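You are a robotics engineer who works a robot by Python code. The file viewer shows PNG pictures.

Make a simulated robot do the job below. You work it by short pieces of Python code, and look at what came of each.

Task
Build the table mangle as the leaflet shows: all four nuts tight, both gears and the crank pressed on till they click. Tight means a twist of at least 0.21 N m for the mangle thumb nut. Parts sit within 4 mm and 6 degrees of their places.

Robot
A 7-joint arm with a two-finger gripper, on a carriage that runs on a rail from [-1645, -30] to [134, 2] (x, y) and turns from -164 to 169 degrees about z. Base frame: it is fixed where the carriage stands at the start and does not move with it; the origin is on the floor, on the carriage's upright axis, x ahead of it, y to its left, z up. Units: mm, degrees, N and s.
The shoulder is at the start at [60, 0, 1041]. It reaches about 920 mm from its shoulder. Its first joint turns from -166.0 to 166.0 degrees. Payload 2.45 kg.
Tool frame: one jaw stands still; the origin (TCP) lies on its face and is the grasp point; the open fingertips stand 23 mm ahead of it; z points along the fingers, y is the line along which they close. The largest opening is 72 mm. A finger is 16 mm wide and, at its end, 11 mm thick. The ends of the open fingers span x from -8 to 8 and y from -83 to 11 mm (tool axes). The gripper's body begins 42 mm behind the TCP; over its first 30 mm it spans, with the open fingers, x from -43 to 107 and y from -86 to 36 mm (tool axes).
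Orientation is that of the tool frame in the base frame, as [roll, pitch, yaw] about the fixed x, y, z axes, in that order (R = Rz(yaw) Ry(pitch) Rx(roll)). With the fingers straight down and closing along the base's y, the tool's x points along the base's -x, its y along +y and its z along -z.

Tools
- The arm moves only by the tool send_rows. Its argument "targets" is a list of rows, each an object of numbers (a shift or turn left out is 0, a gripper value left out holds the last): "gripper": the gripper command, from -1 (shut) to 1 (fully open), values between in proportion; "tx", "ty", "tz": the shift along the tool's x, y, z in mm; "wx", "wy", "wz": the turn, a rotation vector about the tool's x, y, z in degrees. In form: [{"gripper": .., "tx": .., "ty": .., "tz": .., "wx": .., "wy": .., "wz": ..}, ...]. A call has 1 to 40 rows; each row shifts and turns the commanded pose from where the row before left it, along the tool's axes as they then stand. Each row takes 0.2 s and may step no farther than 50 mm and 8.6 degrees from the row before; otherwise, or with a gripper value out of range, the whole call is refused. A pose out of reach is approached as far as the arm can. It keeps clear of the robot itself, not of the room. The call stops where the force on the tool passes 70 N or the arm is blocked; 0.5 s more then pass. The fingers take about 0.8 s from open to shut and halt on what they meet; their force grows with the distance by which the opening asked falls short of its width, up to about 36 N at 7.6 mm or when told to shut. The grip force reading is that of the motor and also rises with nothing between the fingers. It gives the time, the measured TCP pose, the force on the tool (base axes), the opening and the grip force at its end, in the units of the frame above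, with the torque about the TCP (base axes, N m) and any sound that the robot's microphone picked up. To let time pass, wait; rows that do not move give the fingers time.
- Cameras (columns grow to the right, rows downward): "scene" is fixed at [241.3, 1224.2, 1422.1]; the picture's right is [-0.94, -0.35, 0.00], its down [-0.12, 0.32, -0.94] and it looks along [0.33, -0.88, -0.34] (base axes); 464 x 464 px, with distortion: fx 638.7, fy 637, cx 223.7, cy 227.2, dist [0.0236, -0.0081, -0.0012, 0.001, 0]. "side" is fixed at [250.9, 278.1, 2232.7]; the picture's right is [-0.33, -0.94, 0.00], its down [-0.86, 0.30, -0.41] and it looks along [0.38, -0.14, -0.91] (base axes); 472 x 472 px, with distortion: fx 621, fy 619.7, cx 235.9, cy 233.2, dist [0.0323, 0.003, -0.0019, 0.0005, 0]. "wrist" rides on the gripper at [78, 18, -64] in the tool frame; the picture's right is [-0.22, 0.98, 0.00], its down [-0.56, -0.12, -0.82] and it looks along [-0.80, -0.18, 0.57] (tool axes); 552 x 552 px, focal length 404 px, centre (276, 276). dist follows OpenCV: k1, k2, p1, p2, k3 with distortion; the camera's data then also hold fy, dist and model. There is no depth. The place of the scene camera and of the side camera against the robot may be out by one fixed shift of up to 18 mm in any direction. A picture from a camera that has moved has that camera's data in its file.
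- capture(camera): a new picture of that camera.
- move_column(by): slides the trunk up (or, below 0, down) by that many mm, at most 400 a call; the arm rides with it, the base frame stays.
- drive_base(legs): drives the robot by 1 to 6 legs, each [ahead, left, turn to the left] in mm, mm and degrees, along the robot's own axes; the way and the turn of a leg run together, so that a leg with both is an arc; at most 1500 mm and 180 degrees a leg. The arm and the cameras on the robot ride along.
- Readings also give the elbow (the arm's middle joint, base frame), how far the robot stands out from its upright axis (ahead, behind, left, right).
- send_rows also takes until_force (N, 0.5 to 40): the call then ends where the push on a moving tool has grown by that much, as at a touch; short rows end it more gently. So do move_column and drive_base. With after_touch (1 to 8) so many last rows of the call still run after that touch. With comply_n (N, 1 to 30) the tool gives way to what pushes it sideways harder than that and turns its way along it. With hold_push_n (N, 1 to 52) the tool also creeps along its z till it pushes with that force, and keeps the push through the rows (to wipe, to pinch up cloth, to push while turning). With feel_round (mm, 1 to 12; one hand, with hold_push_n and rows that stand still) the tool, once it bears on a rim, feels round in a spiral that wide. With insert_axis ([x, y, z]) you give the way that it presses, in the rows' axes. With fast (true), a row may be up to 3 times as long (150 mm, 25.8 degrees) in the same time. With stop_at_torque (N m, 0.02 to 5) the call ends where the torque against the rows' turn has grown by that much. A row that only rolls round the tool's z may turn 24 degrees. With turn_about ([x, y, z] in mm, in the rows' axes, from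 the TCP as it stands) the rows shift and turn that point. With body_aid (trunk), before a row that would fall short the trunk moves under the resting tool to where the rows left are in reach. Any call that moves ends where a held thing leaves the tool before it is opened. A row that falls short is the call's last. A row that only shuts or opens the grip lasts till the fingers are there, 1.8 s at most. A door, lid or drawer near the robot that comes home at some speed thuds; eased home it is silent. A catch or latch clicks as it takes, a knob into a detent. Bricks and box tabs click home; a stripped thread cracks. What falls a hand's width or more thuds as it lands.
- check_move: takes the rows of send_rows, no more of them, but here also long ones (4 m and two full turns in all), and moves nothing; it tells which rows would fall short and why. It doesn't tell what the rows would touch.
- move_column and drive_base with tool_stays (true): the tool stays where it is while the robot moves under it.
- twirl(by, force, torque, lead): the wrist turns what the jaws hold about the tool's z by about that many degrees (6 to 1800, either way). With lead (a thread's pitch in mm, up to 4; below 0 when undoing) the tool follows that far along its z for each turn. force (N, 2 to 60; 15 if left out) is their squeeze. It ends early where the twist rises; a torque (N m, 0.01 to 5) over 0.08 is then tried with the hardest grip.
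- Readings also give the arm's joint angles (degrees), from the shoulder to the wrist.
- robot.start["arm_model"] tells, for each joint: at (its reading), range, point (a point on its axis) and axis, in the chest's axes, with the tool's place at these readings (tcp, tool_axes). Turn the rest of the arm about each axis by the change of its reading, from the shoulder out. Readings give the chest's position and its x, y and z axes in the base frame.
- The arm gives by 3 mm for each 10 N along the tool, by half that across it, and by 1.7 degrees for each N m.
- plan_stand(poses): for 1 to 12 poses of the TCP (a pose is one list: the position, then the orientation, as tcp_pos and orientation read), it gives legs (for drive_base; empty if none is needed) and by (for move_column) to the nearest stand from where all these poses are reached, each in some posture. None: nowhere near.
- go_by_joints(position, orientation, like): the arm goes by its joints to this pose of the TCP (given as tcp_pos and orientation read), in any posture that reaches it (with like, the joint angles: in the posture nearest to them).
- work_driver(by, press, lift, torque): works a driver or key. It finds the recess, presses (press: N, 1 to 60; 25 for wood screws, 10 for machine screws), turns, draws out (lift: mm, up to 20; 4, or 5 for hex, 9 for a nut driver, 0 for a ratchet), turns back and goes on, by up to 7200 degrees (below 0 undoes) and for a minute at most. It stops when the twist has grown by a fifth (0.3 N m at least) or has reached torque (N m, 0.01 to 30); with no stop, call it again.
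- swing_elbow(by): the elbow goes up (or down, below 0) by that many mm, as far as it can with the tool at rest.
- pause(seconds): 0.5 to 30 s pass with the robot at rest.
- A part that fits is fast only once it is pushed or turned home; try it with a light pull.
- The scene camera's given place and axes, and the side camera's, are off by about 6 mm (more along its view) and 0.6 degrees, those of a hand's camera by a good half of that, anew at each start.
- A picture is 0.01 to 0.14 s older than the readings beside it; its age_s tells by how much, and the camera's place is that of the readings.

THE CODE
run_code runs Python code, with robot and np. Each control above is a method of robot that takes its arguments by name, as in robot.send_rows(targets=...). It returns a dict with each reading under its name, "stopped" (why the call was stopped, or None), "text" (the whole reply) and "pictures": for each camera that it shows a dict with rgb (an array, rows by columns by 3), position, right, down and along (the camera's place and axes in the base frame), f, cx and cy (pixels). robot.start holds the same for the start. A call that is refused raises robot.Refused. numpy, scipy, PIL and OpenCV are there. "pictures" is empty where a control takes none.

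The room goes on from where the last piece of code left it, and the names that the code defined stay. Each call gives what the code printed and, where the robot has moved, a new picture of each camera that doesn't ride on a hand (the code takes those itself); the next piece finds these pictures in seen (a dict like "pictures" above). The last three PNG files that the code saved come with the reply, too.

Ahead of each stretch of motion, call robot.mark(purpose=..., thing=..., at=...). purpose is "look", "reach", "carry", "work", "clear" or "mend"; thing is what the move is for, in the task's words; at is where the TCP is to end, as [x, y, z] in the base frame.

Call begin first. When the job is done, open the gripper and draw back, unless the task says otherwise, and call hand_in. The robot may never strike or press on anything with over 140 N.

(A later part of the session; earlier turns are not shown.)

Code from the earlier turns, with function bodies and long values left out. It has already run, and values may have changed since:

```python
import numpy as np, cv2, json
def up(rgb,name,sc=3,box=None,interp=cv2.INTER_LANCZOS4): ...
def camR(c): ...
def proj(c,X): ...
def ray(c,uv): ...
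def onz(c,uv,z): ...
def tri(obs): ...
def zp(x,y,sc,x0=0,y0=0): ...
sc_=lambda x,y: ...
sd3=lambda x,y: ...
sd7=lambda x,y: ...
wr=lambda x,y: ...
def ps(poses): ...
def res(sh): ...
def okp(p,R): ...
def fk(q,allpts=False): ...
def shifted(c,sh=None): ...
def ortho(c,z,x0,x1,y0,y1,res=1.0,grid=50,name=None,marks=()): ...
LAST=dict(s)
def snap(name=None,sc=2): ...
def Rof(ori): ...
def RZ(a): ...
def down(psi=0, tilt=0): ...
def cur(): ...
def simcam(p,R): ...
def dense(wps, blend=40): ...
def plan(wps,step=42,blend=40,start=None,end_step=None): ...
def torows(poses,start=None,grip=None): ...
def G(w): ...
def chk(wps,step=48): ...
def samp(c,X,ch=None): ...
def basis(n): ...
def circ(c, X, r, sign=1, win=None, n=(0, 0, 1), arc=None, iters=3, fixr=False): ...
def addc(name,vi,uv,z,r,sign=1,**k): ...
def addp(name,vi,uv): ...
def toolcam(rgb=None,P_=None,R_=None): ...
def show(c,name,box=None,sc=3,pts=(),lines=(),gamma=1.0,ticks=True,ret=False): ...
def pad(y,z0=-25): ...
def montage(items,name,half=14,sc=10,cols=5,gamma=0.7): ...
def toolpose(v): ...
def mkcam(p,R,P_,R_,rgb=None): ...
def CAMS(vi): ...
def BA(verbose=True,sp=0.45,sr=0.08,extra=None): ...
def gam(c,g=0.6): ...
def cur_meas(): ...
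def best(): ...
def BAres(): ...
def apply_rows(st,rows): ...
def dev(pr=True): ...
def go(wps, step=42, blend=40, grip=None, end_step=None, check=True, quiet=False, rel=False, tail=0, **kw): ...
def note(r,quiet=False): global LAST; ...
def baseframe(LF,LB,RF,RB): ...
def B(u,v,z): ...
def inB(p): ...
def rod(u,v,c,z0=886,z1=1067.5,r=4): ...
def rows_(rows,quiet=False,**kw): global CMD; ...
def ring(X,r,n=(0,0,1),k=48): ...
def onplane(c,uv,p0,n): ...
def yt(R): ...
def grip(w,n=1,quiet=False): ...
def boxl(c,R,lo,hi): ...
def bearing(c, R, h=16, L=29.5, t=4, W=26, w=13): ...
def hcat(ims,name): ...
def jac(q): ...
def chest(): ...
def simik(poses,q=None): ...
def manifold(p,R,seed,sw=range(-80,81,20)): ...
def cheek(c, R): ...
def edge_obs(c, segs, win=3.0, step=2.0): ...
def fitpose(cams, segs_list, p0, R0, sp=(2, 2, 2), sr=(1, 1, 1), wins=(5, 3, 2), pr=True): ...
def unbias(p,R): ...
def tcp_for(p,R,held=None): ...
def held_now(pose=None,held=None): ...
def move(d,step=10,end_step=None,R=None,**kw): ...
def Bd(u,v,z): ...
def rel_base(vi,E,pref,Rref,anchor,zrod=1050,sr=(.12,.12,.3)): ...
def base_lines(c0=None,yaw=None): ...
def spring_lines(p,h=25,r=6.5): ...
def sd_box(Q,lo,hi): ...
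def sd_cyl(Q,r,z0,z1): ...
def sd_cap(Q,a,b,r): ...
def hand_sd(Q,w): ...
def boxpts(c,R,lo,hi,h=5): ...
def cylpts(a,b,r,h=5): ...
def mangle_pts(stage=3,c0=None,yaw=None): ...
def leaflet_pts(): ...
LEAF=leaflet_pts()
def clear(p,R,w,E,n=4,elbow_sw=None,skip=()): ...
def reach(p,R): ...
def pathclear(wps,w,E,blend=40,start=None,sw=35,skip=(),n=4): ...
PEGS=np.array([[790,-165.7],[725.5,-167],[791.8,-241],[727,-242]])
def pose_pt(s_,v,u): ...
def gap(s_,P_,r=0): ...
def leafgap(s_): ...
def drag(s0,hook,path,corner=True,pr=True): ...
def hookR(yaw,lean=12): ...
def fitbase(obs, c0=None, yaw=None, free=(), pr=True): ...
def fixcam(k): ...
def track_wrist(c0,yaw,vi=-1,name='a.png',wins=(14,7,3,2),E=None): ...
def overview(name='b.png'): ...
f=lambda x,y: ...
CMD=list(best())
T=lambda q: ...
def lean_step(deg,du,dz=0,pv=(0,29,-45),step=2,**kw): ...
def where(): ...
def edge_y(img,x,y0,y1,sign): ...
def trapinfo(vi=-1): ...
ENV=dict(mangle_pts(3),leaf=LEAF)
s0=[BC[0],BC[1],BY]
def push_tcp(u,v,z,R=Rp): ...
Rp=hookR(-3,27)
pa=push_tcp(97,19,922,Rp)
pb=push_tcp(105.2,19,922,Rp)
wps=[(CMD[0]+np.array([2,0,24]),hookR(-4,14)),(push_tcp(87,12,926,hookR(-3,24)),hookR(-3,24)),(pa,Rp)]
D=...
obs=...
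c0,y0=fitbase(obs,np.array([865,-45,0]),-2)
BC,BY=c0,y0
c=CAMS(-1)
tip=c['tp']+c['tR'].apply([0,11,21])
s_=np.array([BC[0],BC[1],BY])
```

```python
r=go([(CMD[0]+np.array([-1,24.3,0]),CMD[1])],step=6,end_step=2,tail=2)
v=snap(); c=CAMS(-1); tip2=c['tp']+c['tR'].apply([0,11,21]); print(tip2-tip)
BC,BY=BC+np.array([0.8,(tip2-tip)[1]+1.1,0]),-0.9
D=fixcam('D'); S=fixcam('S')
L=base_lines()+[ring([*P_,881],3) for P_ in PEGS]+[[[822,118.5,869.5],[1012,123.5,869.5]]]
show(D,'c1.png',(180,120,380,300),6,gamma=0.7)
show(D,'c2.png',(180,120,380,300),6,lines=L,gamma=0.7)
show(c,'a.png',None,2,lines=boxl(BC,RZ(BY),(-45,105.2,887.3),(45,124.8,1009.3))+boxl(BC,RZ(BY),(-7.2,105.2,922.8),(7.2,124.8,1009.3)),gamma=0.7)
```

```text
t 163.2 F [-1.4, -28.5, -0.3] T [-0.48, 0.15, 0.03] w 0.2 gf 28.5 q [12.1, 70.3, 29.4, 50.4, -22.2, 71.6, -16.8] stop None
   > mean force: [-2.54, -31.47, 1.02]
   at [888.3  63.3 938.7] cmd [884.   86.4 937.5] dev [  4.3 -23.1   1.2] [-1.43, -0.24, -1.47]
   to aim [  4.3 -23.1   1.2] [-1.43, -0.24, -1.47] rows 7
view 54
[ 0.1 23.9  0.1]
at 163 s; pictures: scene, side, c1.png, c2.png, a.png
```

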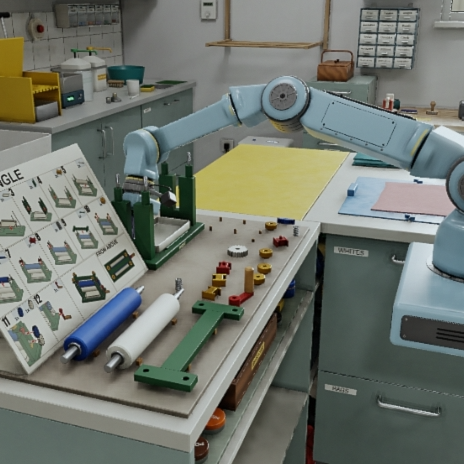

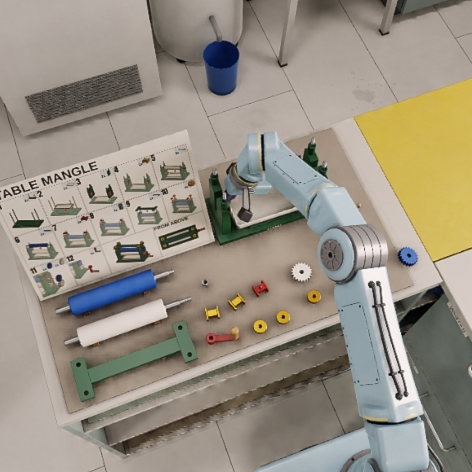

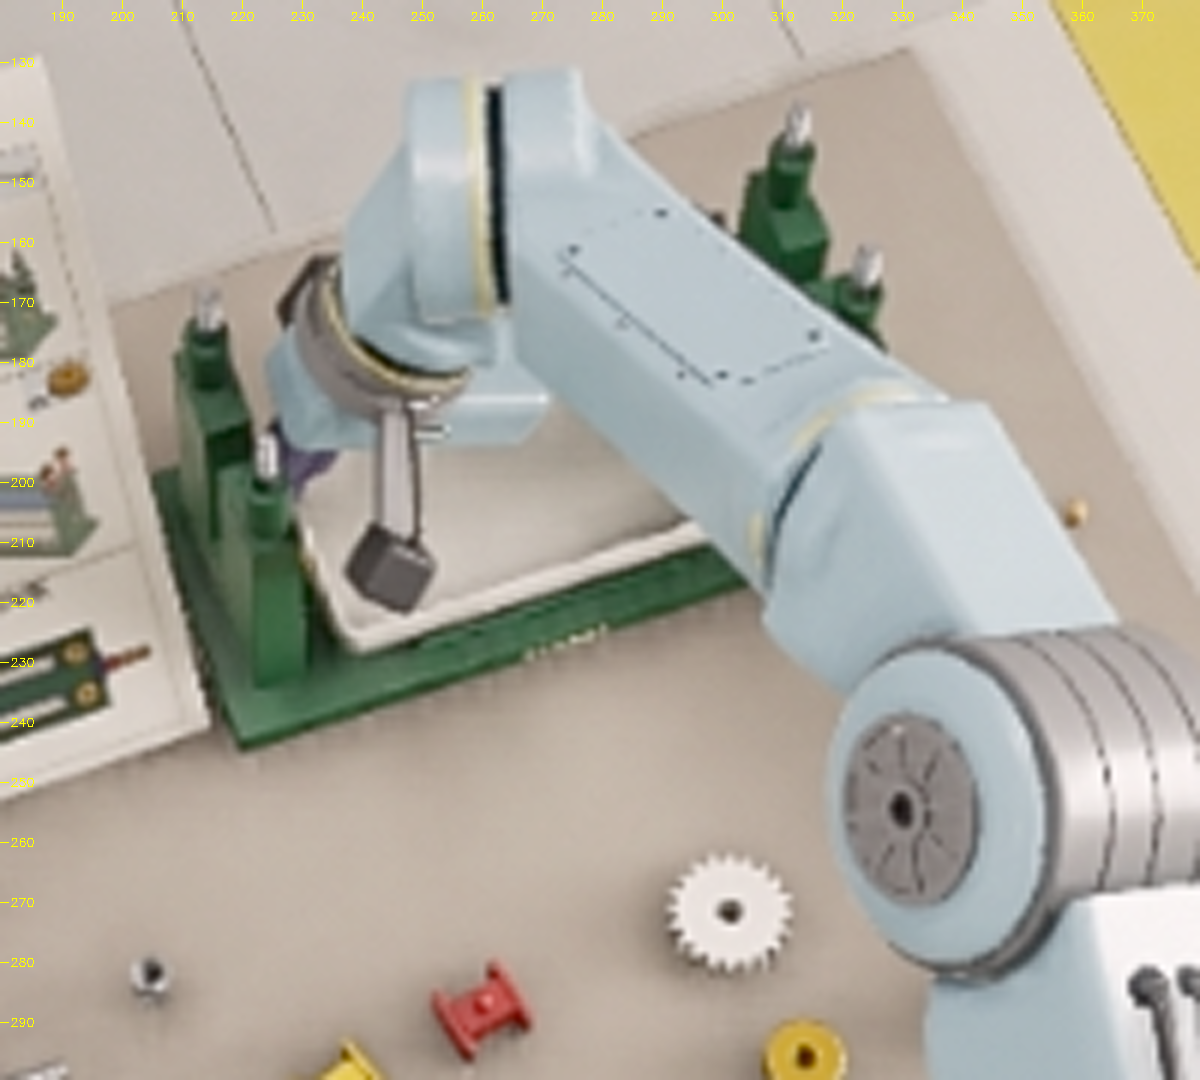

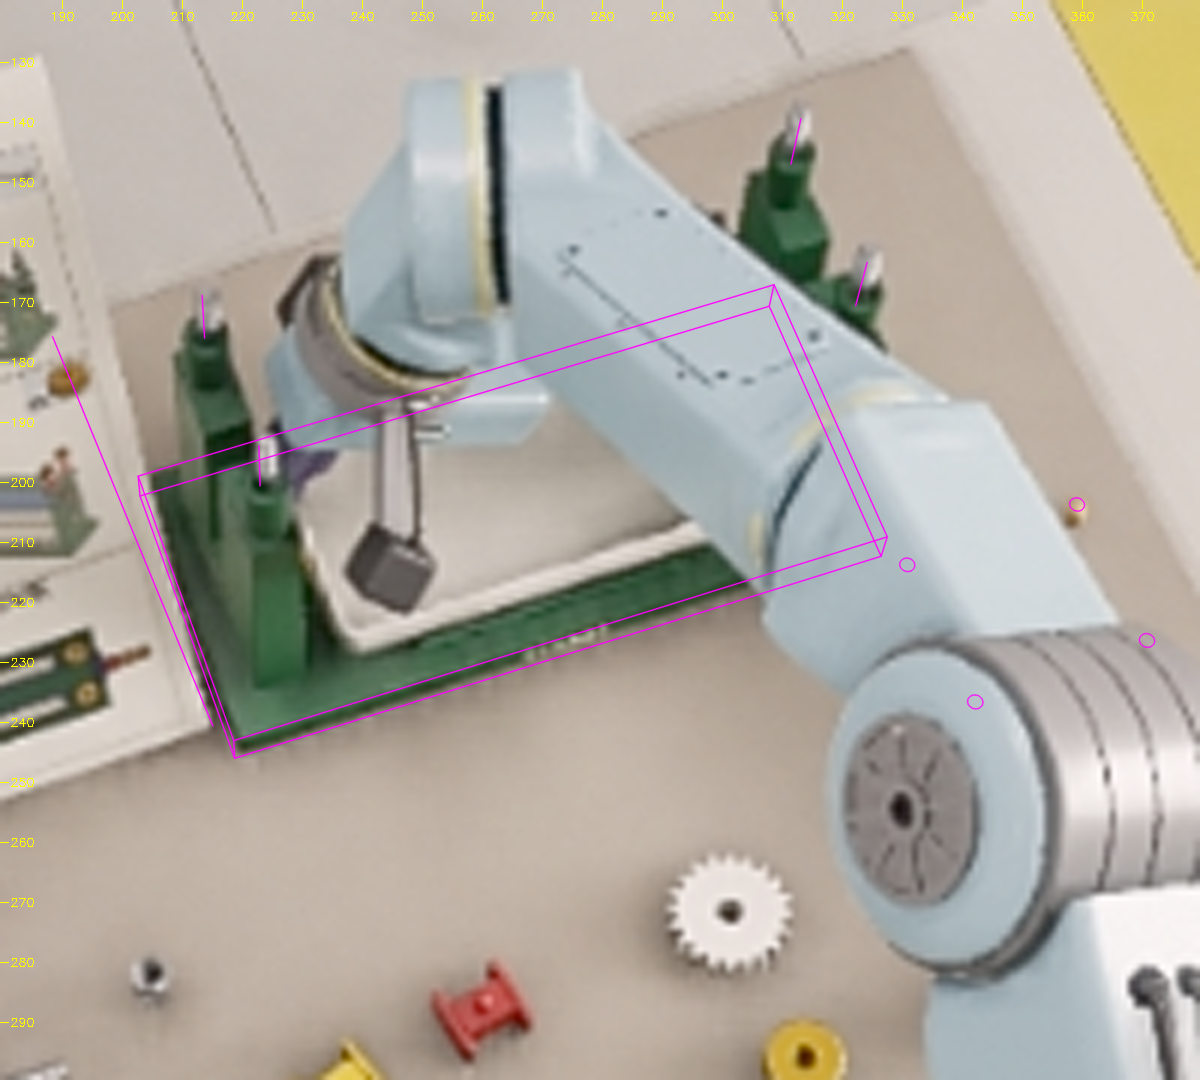

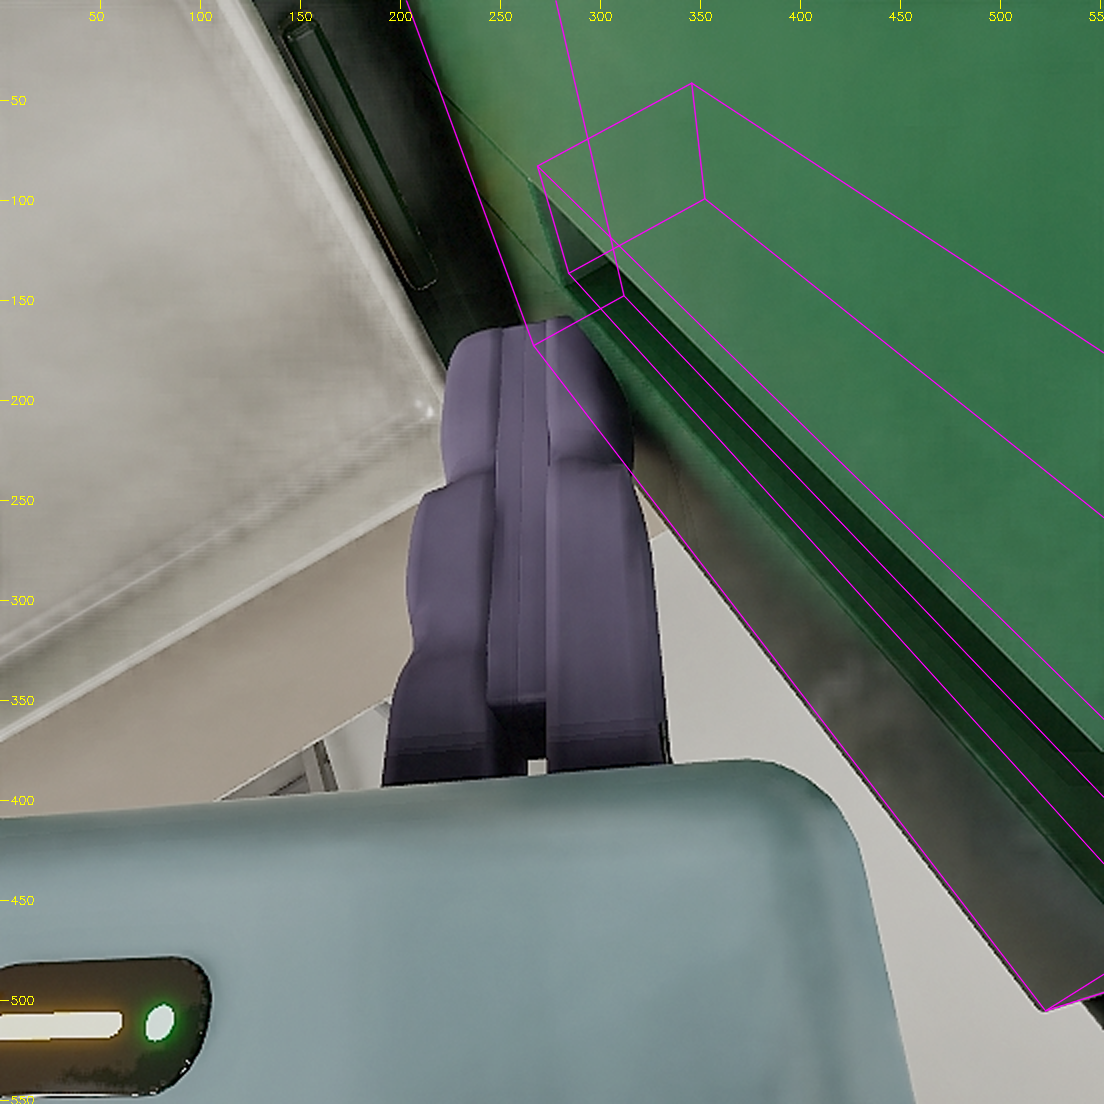

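```python
def go2(wps,step=42,blend=40,grips=(),end_step=None,tail=0,quiet=False,**kw):
    # grips: [(fraction of the rows, gripper value)]
    st=tuple(CMD); rows=torows(plan(wps,step,blend,start=st,end_step=end_step),start=st)
    for fr,g in grips: rows[min(len(rows)-1,int(fr*len(rows)))]['gripper']=float(g)
    rows+=[{}]*tail
    for i in range(0,len(rows),40):
        t=robot.check_move(targets=rows[i:i+40])['text']
        if 'every row is in reach' not in t: print('NOT MOVED:',t); return None
        r=rows_(rows[i:i+40],quiet,**kw)
        if r['stopped']: break
    p,R=best(); print('   to aim',p-np.array(wps[-1][0]),np.round(np.degrees((R*wps[-1][1].inv()).as_rotvec()),2).tolist(),'rows',len(rows))
    return r
r=go([(CMD[0]+np.array([0,2.3,0]),CMD[1])],step=2,end_step=2,tail=0)
tip3=(lambda p,R:p+R.apply([0,11,21]))(*best()); print(tip3-tip2)
BC=np.array([865.5,-23.8+(tip3-tip2)[1],0]); BY=-1.0
CMD[0]=CMD[0]+np.array([2,-6.5,0.7])     # standing offset between my book-keeping and the arm's aim
ENV=dict(mangle_pts(3),leaf=LEAF)
Rr=down(-1,-11)
def rear_tcp(v,ztip): return B(36,v,ztip)-Rr.apply([8,0,23])
pr=rear_tcp(61.5+9,876)
wps=[(CMD[0]+np.array([2,-32,4]),hookR(-2,22)),(rear_tcp(72,924),Rr),(pr,Rr)]
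print(pr,reach(pr,Rr)); pathclear(wps[1:],0,ENV,blend=20,start=wps[0]); print(clear(pr,Rr,72,ENV,n=5,elbow_sw=35))
robot.mark(purpose='reach',thing='base',at=[float(x) for x in pr])
r=go2(wps,step=24,blend=20,grips=[(0.5,1)],end_step=5)
v=snap('a.png')
D=fixcam('D'); show(D,'c1.png',(180,120,380,300),6,gamma=0.7)
```

```text
t 163.6 F [-1.4, -30.8, 0.4] T [-0.51, 0.08, -0.03] w 0.2 gf 28.8 q [12.0, 70.2, 29.4, 50.6, -22.1, 71.4, -16.7] stop None
   at [888.3  63.5 938.7] cmd [884.   88.7 937.5] dev [  4.3 -25.2   1.2] [-1.44, -0.31, -1.51]
   to aim [  4.3 -25.2   1.2] [-1.44, -0.31, -1.51] rows 2
[0.  0.2 0. ]
[940.1  11.1 900.1] 718
   clear [(7, ('fix', 'base'), np.float64(1.0)), (7, ('mov', 'base'), np.float64(1.0)), (10, ('fix', 'cheekL'), np.float64(0.0)), (11, ('mov', 'tray'), np.float64(0.17))] reach 719
[(7, 'fix', 'base'), (7, 'mov', 'base'), (14, 'wrist', 'rodL'), (19, 'fix', 'tray'), (19, 'mov', 'tray')]
t 166.3 F [0.3, -0.4, -0.3] T [0.01, 0.05, -0.02] w 71.5 gf 0.0 q [3.2, 76.2, 14.0, 36.6, -34.6, 67.6, -10.4] stop None
   at [939.1  10.6 898.5] cmd [940.1  11.1 900.1] dev [-1.  -0.5 -1.6] [0.15, 0.27, -0.66]
   to aim [-1.  -0.5 -1.6] [0.14, 0.27, -0.66] rows 11
view 55
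at 166 s; pictures: scene, side, a.png, c1.png
```

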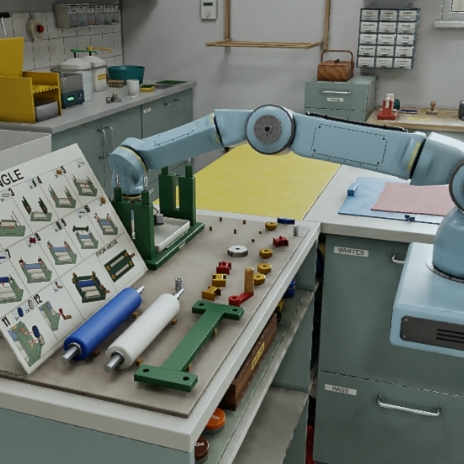

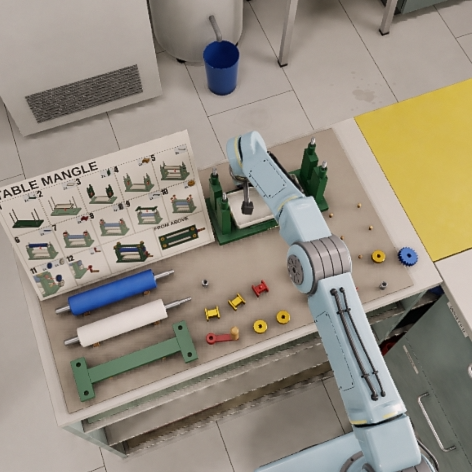

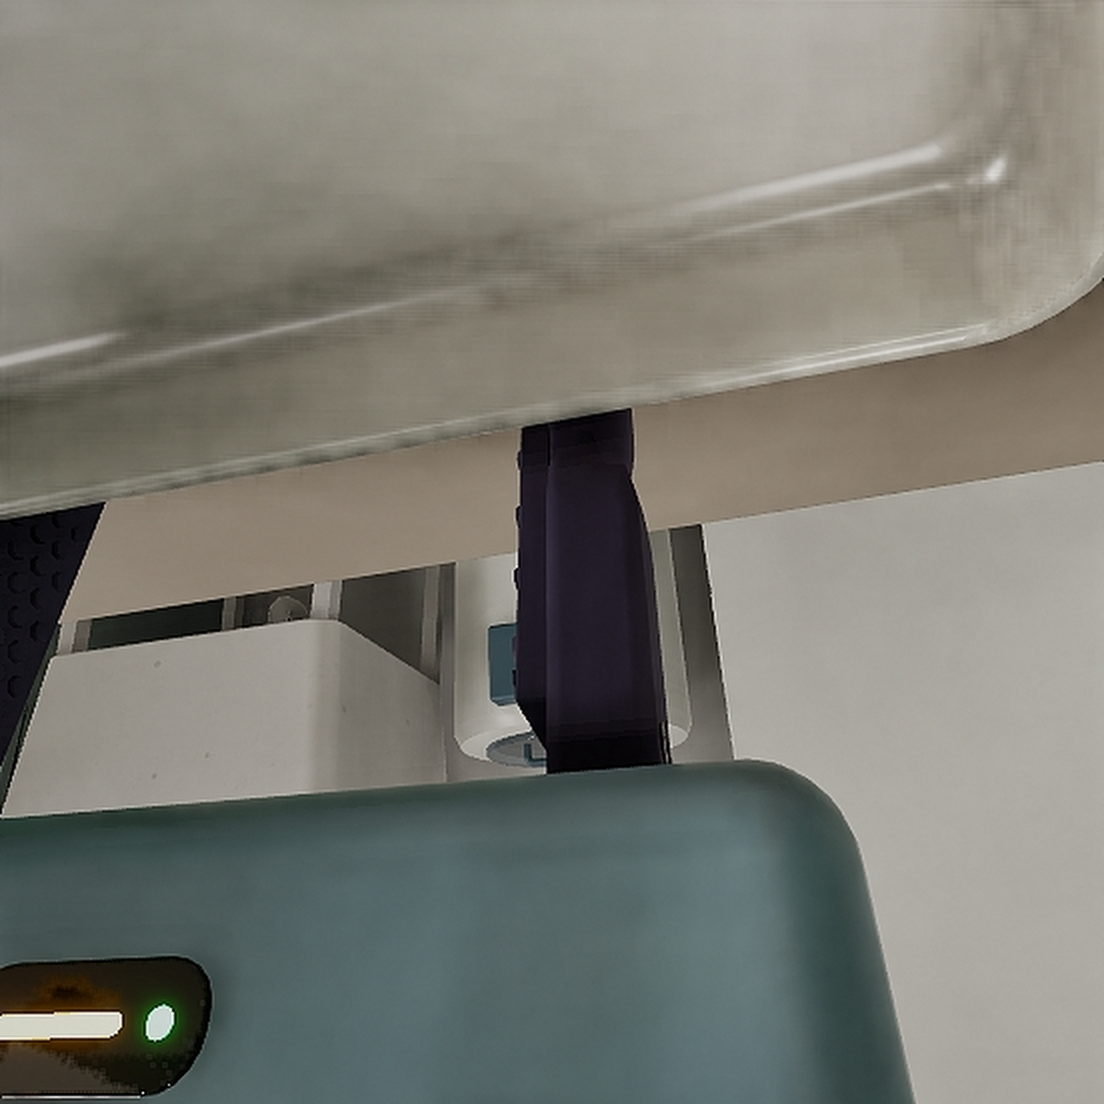

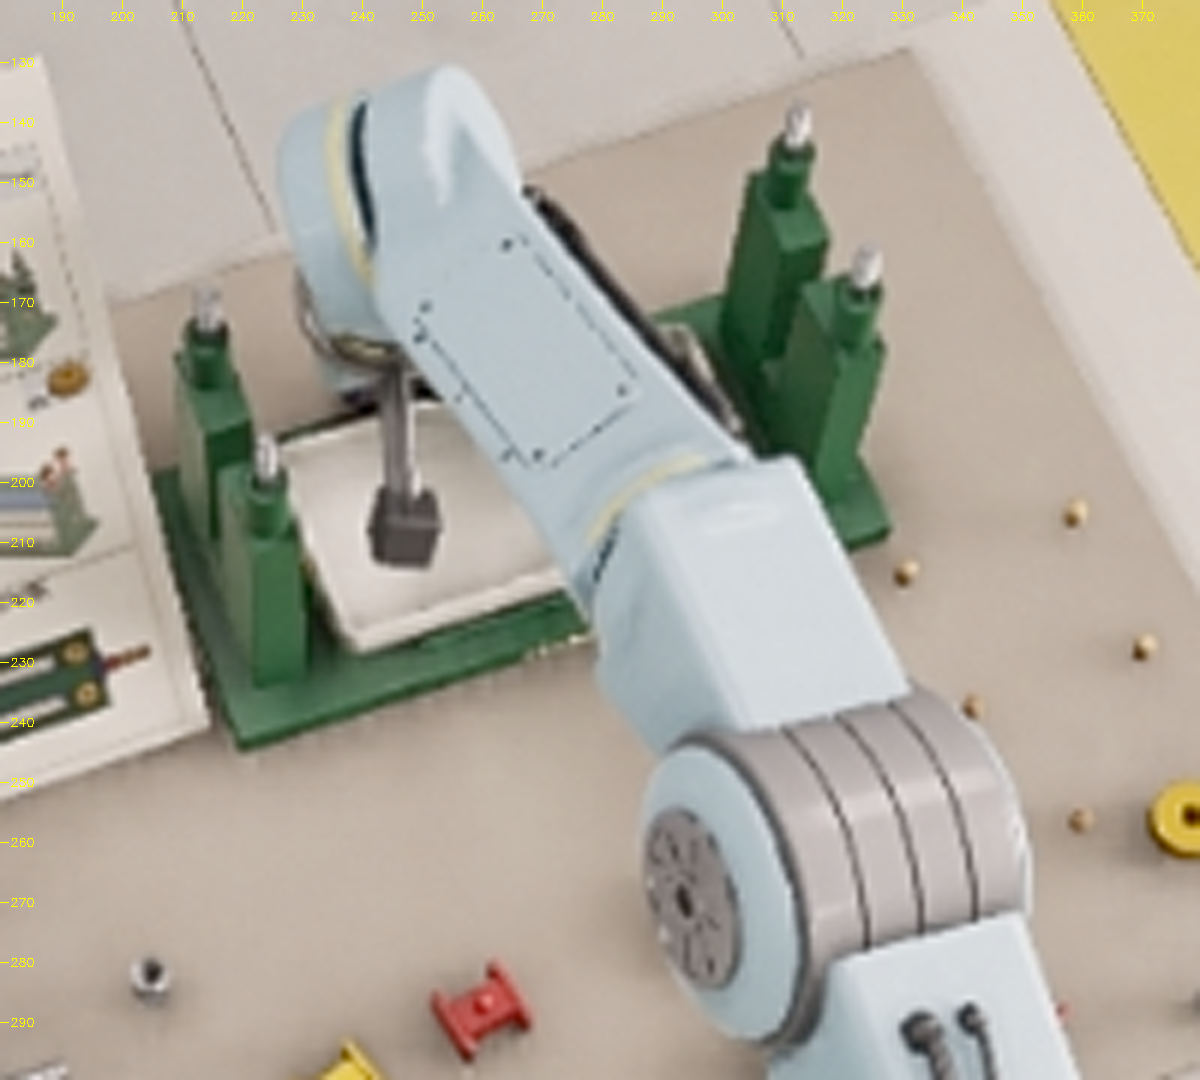

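```python
Ds=[fixcam('D') for _ in range(4)]; D=dict(Ds[0],rgb=np.mean([d['rgb'] for d in Ds],0).astype(np.uint8))
a=show(D,None,(310,195,345,230),24,gamma=0.8,ret=True,lines=[ring([*PEGS[0],881],3),ring([*PEGS[0],869.5],3)]+base_lines()[:0]+boxl(BC,RZ(BY),(-61.5,-138.5,869.5),(61.5,138.5,887.3)))
b=show(D,None,(200,215,235,250),24,gamma=0.8,ret=True,lines=boxl(BC,RZ(BY),(-61.5,-138.5,869.5),(61.5,138.5,887.3))+[[[818,118.5,869.5],[1012,123.5,869.5]]])
hcat([a,b],'c1.png')
print(onz(D,f(891,531),887.3),onz(D,f(906,570),881),PEGS[0],B(-138.5,-61.5,887))
```

```text
[ 803.3 -163.6  887.3] [ 787.8 -164.4  881. ] [ 790.  -165.7] [ 801.6 -161.   887. ]
at 166 s; pictures: c1.png
```

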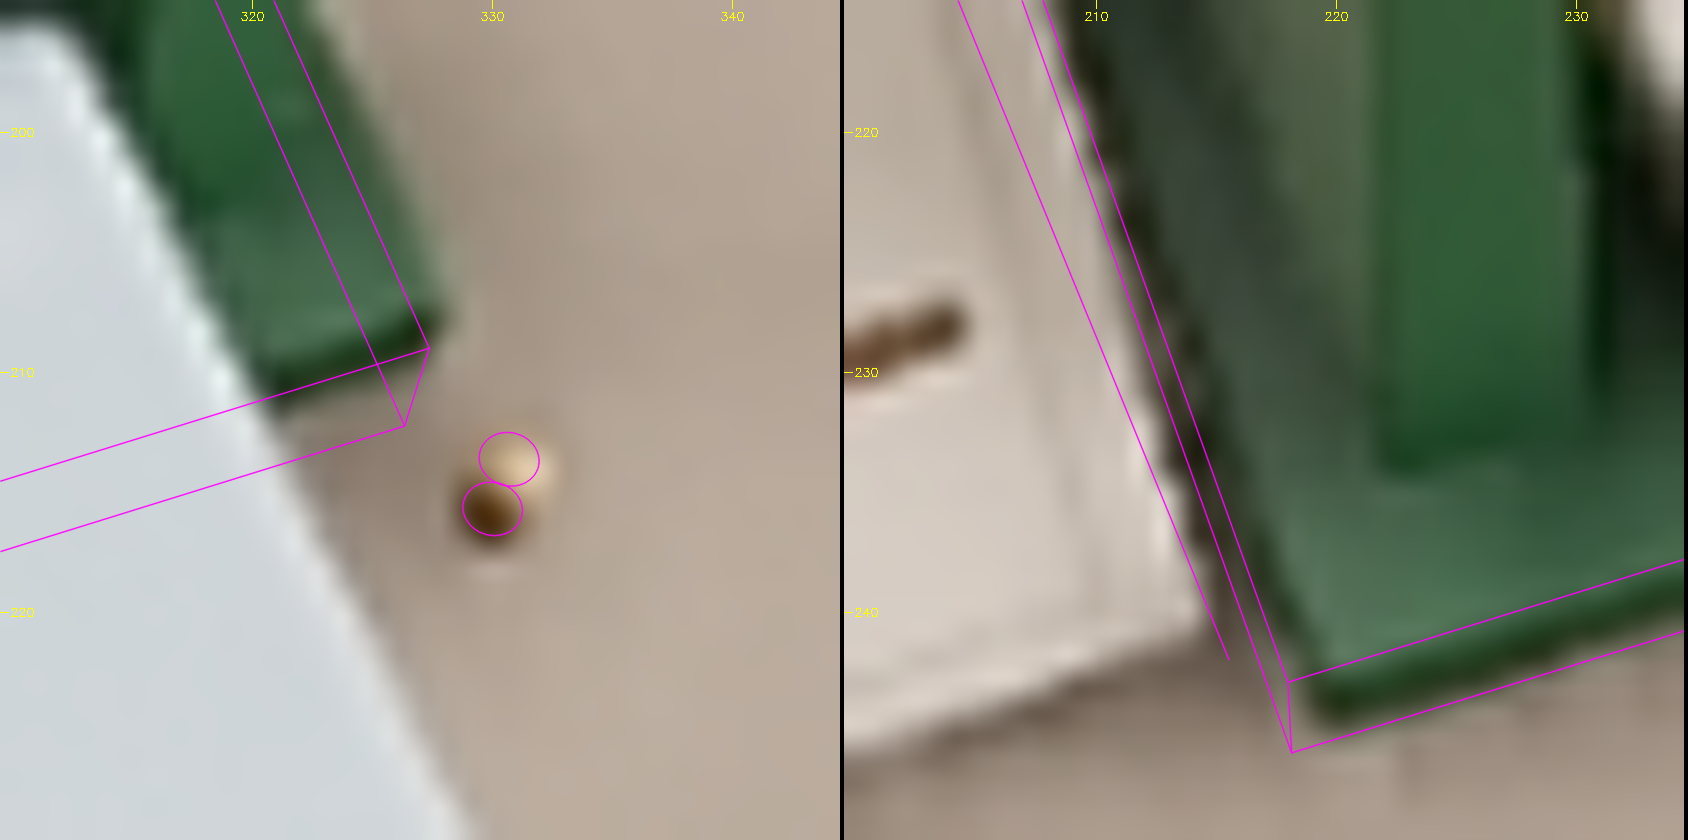

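```python
BC,BY=np.array([866.5,-26.6,0]),0.0
p0=CMD[0].copy()
robot.mark(purpose='work',thing='base',at=[880,15,899])
r=go([(p0+[-6,0,0],CMD[1]),(p0+[-17,10,0],CMD[1])],step=4,blend=3,end_step=3,tail=2)
def avgcam(k,n=4):
    Ds=[fixcam(k) for _ in range(n)]; return dict(Ds[0],rgb=np.mean([d['rgb'] for d in Ds],0).astype(np.uint8))
def corners(name='c1.png',dy=0):
    D=avgcam('D'); bx=boxl(BC,RZ(BY),(-61.5,-138.5,869.5),(61.5,138.5,887.3))
    a=show(D,None,(310,195+dy,345,230+dy),24,gamma=0.8,ret=True,lines=[ring([*PEGS[0],881],3),ring([*PEGS[0],869.5],3)]+bx)
    b=show(D,None,(200,222+dy,235,257+dy),24,gamma=0.8,ret=True,lines=bx+[[[818,118.5,869.5],[1012,123.5,869.5]]])
    hcat([a,b],name); return D
BC,BY=np.array([859.5,-23.5,0]),-0.9
D=corners()
```

```text
t 168.0 F [28.9, -9.9, 0.9] T [-0.12, -0.49, 1.01] w 72.1 gf 1.5 q [4.7, 72.6, 17.0, 45.6, -37.1, 60.1, -6.1] stop None
   > mean force: [28.64, -8.86, 0.29]
   at [932.6  14.3 900.1] cmd [923.1  21.1 900.1] dev [ 9.5 -6.8  0. ] [-0.4, -1.56, 1.29]
   to aim [ 9.5 -6.8  0. ] [-0.4, -1.56, 1.29] rows 8
at 168 s; pictures: scene, side, c1.png
```

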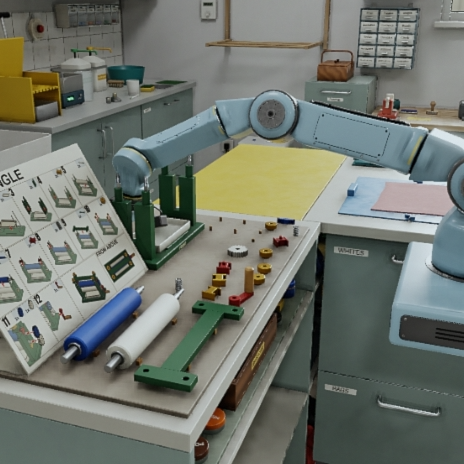

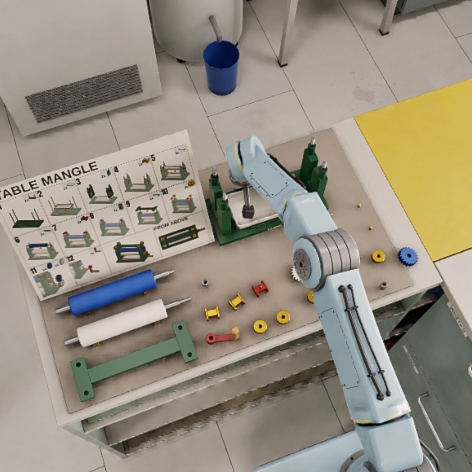

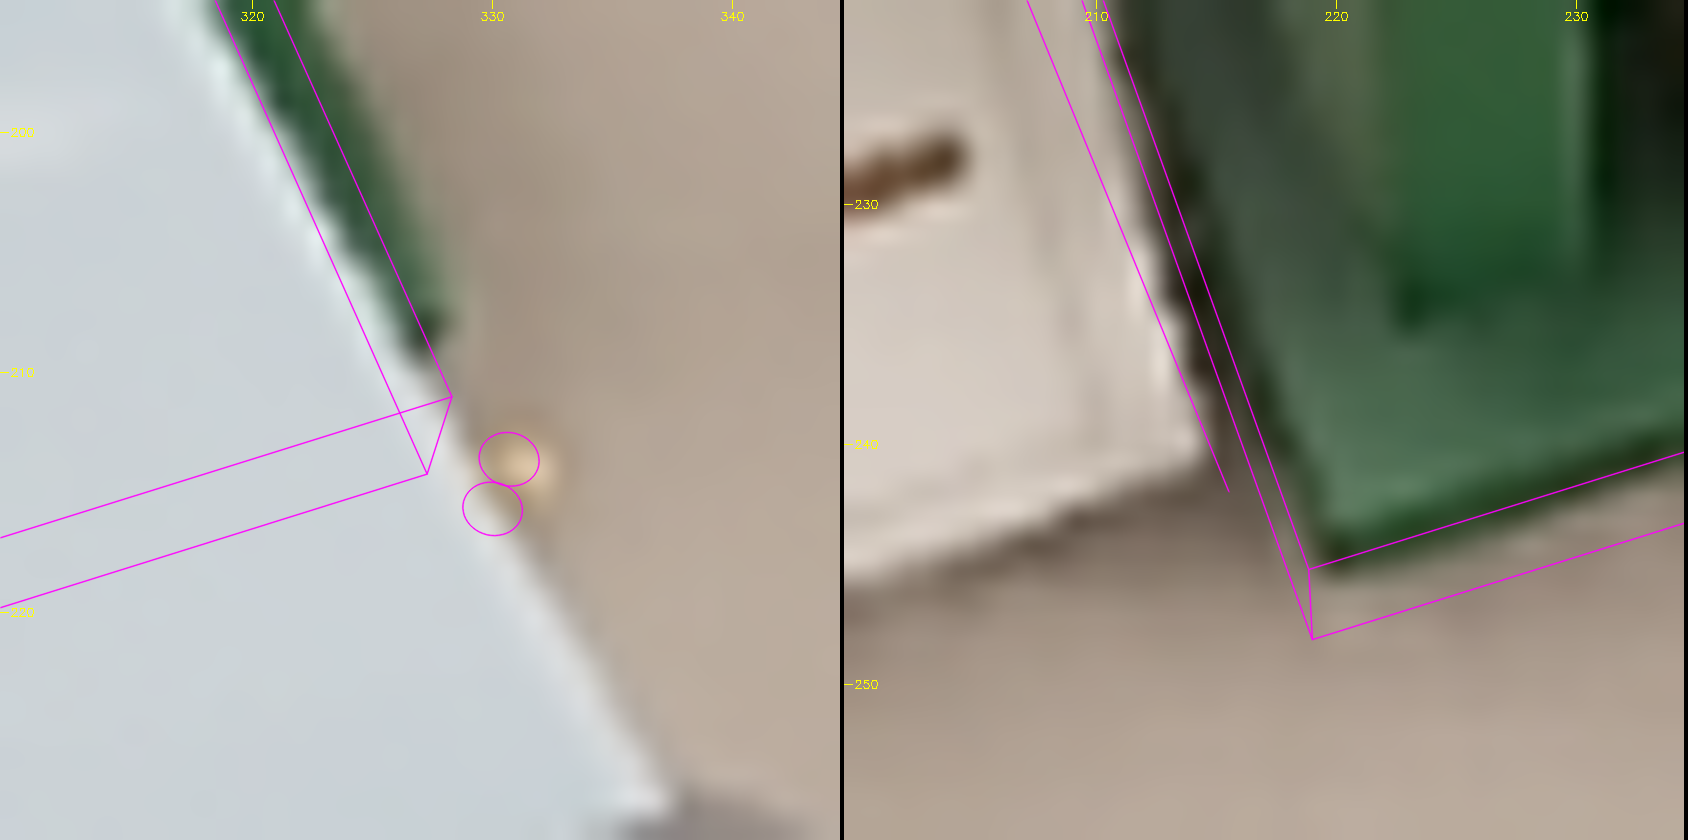

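```python
def turn_about(deg,piv,d=(0,0,0)):
    p,R=CMD; return (piv+RZ(deg).apply(p-piv)+np.array(d,float),RZ(deg)*R)
mid=CMD[0]+CMD[1].apply([8,-36,11])
r=go([turn_about(-1.0,mid,(-6,5.5,0))],step=3,end_step=2,tail=2)
BC,BY=np.array([859.5,-23.5,0]),-0.7
D=corners()
```

```text
t 169.1 F [30.3, -10.0, 2.8] T [-0.26, -0.56, 1.78] w 72.1 gf 2.4 q [4.4, 71.4, 16.7, 48.2, -37.1, 58.3, -4.6] stop None
   > mean force: [31.17, -10.86, 2.47]
   at [927.9  19.  902.3] cmd [917.7  26.5 900.1] dev [10.2 -7.4  2.2] [-0.78, -1.71, 2.54]
   to aim [10.2 -7.4  2.2] [-0.78, -1.71, 2.54] rows 5
at 169 s; pictures: scene, side, c1.png
```

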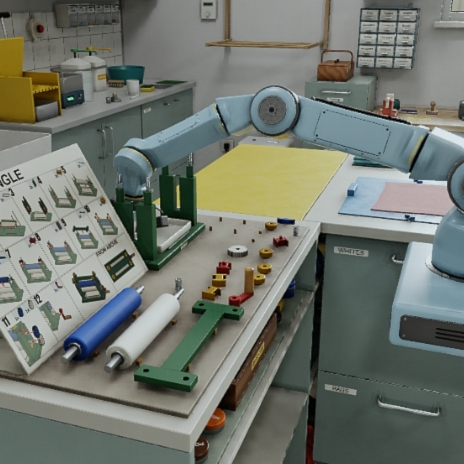

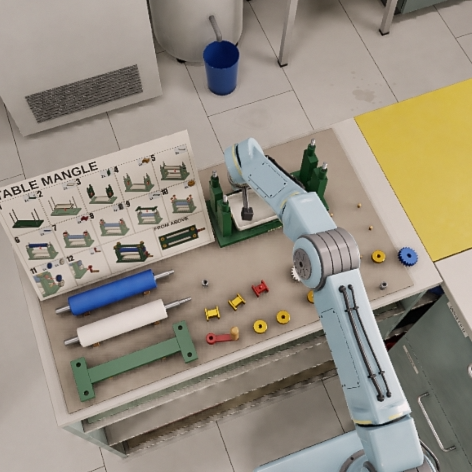

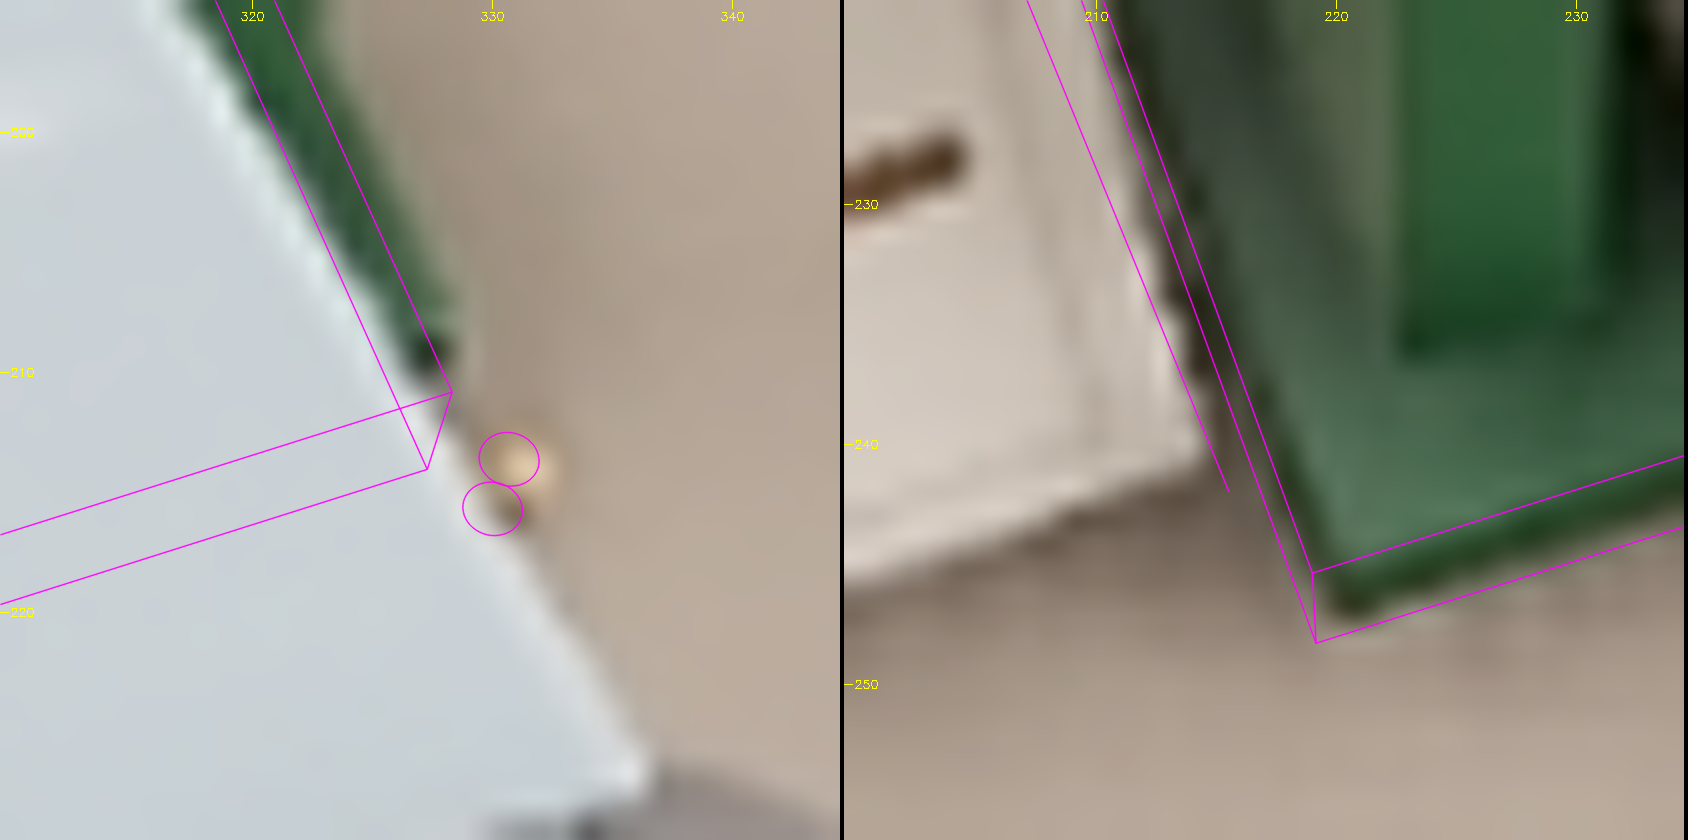

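```python
mid=CMD[0]+CMD[1].apply([8,-36,11])
r=go([turn_about(-1.3,mid,(-9,3.8,-0.5))],step=3,end_step=2,tail=2)
BC,BY=np.array([853,-23.5,0]),0.3
D=corners()
```

```text
t 170.4 F [32.9, -9.3, 4.2] T [-0.5, -0.6, 2.17] w 72.1 gf 2.4 q [4.2, 69.7, 16.2, 51.7, -37.1, 56.1, -2.3] stop None
   > mean force: [33.19, -10.86, 4.84]
   at [921.   23.  902.5] cmd [909.5  30.1 899.6] dev [11.5 -7.1  2.9] [-1.21, -1.92, 3.63]
   to aim [11.5 -7.1  2.9] [-1.21, -1.92, 3.63] rows 6
at 170 s; pictures: scene, side, c1.png
```

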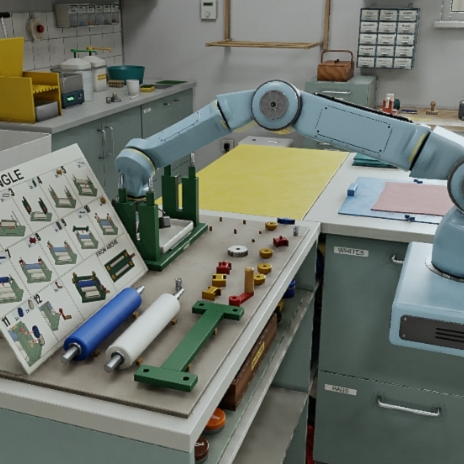

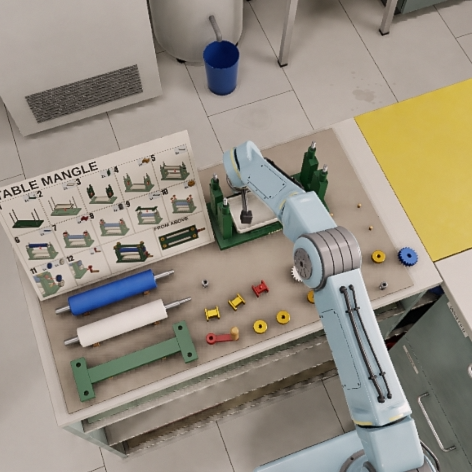

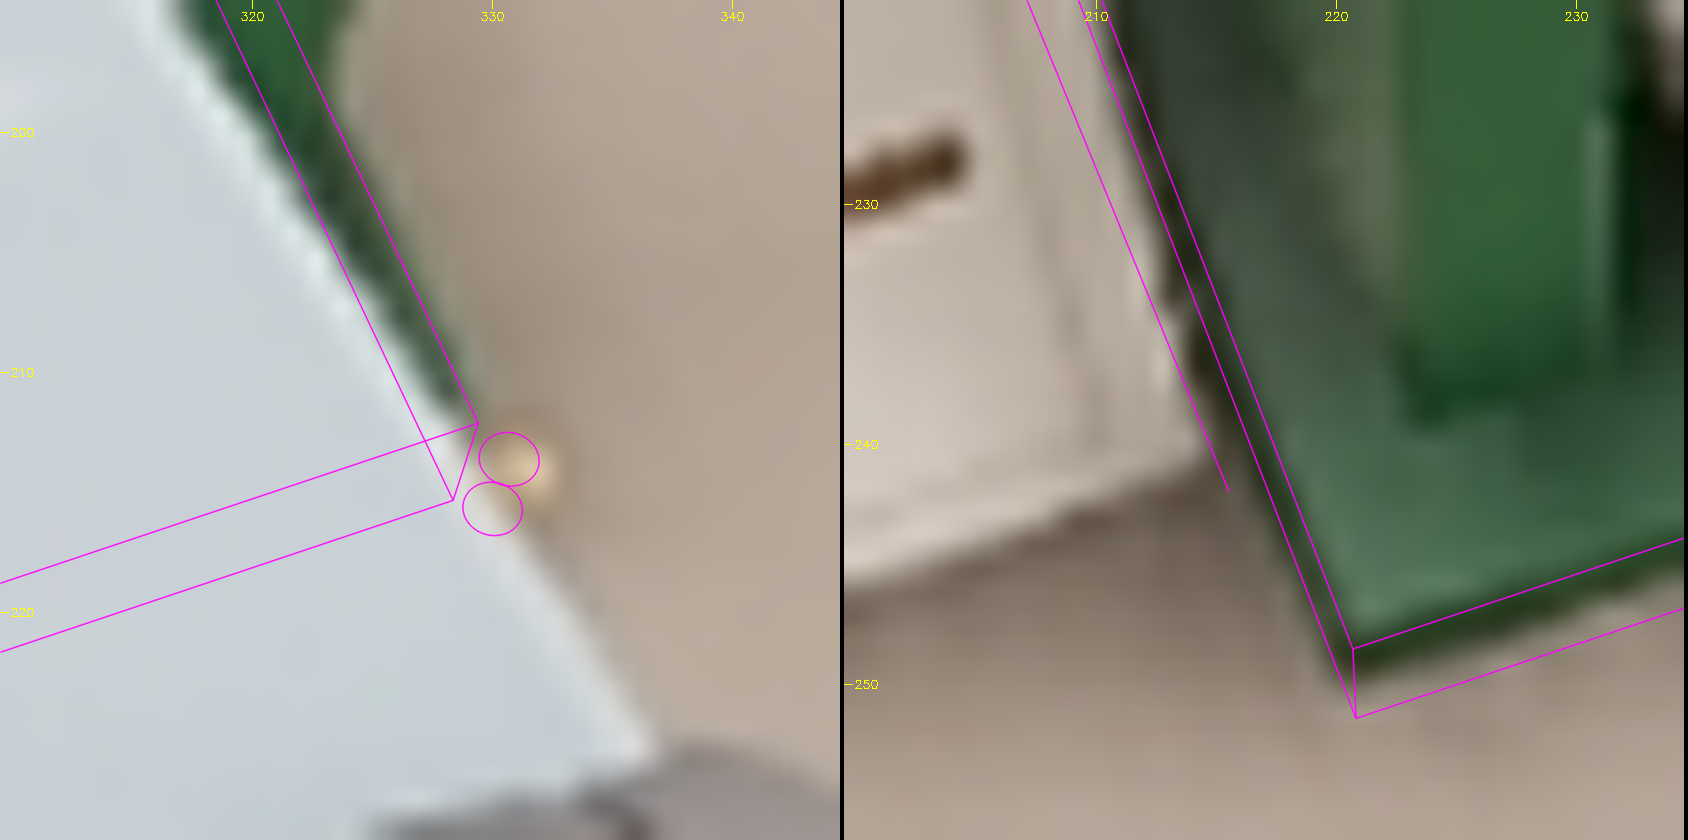

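```python
mid=CMD[0]+CMD[1].apply([8,-36,11])
w1=turn_about(0.9,mid,(-8,-5.5,0)); w2=(w1[0]+[-26,-0.8,0],w1[1])
robot.mark(purpose='work',thing='base',at=[843,23,901])
r=go([w1,w2],step=5,blend=4,end_step=4,until_force=25)
p,R=best(); BC,BY=np.array([853+(p[0]-921),-23+(p[1]-23),0]),0.0
D=avgcam('D'); bx=base_lines()
show(D,'c1.png',(190,150,360,290),7,gamma=0.8,lines=bx+[ring([*P_,881],3) for P_ in PEGS])
```

```text
t 172.8 F [0.5, 0.2, 0.4] T [0.03, 0.01, 0.0] w 71.6 gf 0.1 q [5.7, 63.8, 16.1, 65.5, -35.9, 46.3, 3.2] stop stopped in row 8: the force on the tool changed by as much as was asked; the commanded pose now lies on the row's line, as far along as the tool got
   > stopped in row 8: the force on the tool changed by as much as was asked; the commanded pose now lies on the row's line, as far along as the tool got
   at [887.7  24.4 908.4] cmd [887.7  24.3 899.6] dev [-0.   0.1  8.8] [-1.0, -2.94, 3.8]
   to aim [12.7  0.5  8.8] [-1.0, -2.94, 3.8] rows 8
at 173 s; pictures: scene, side, c1.png
```

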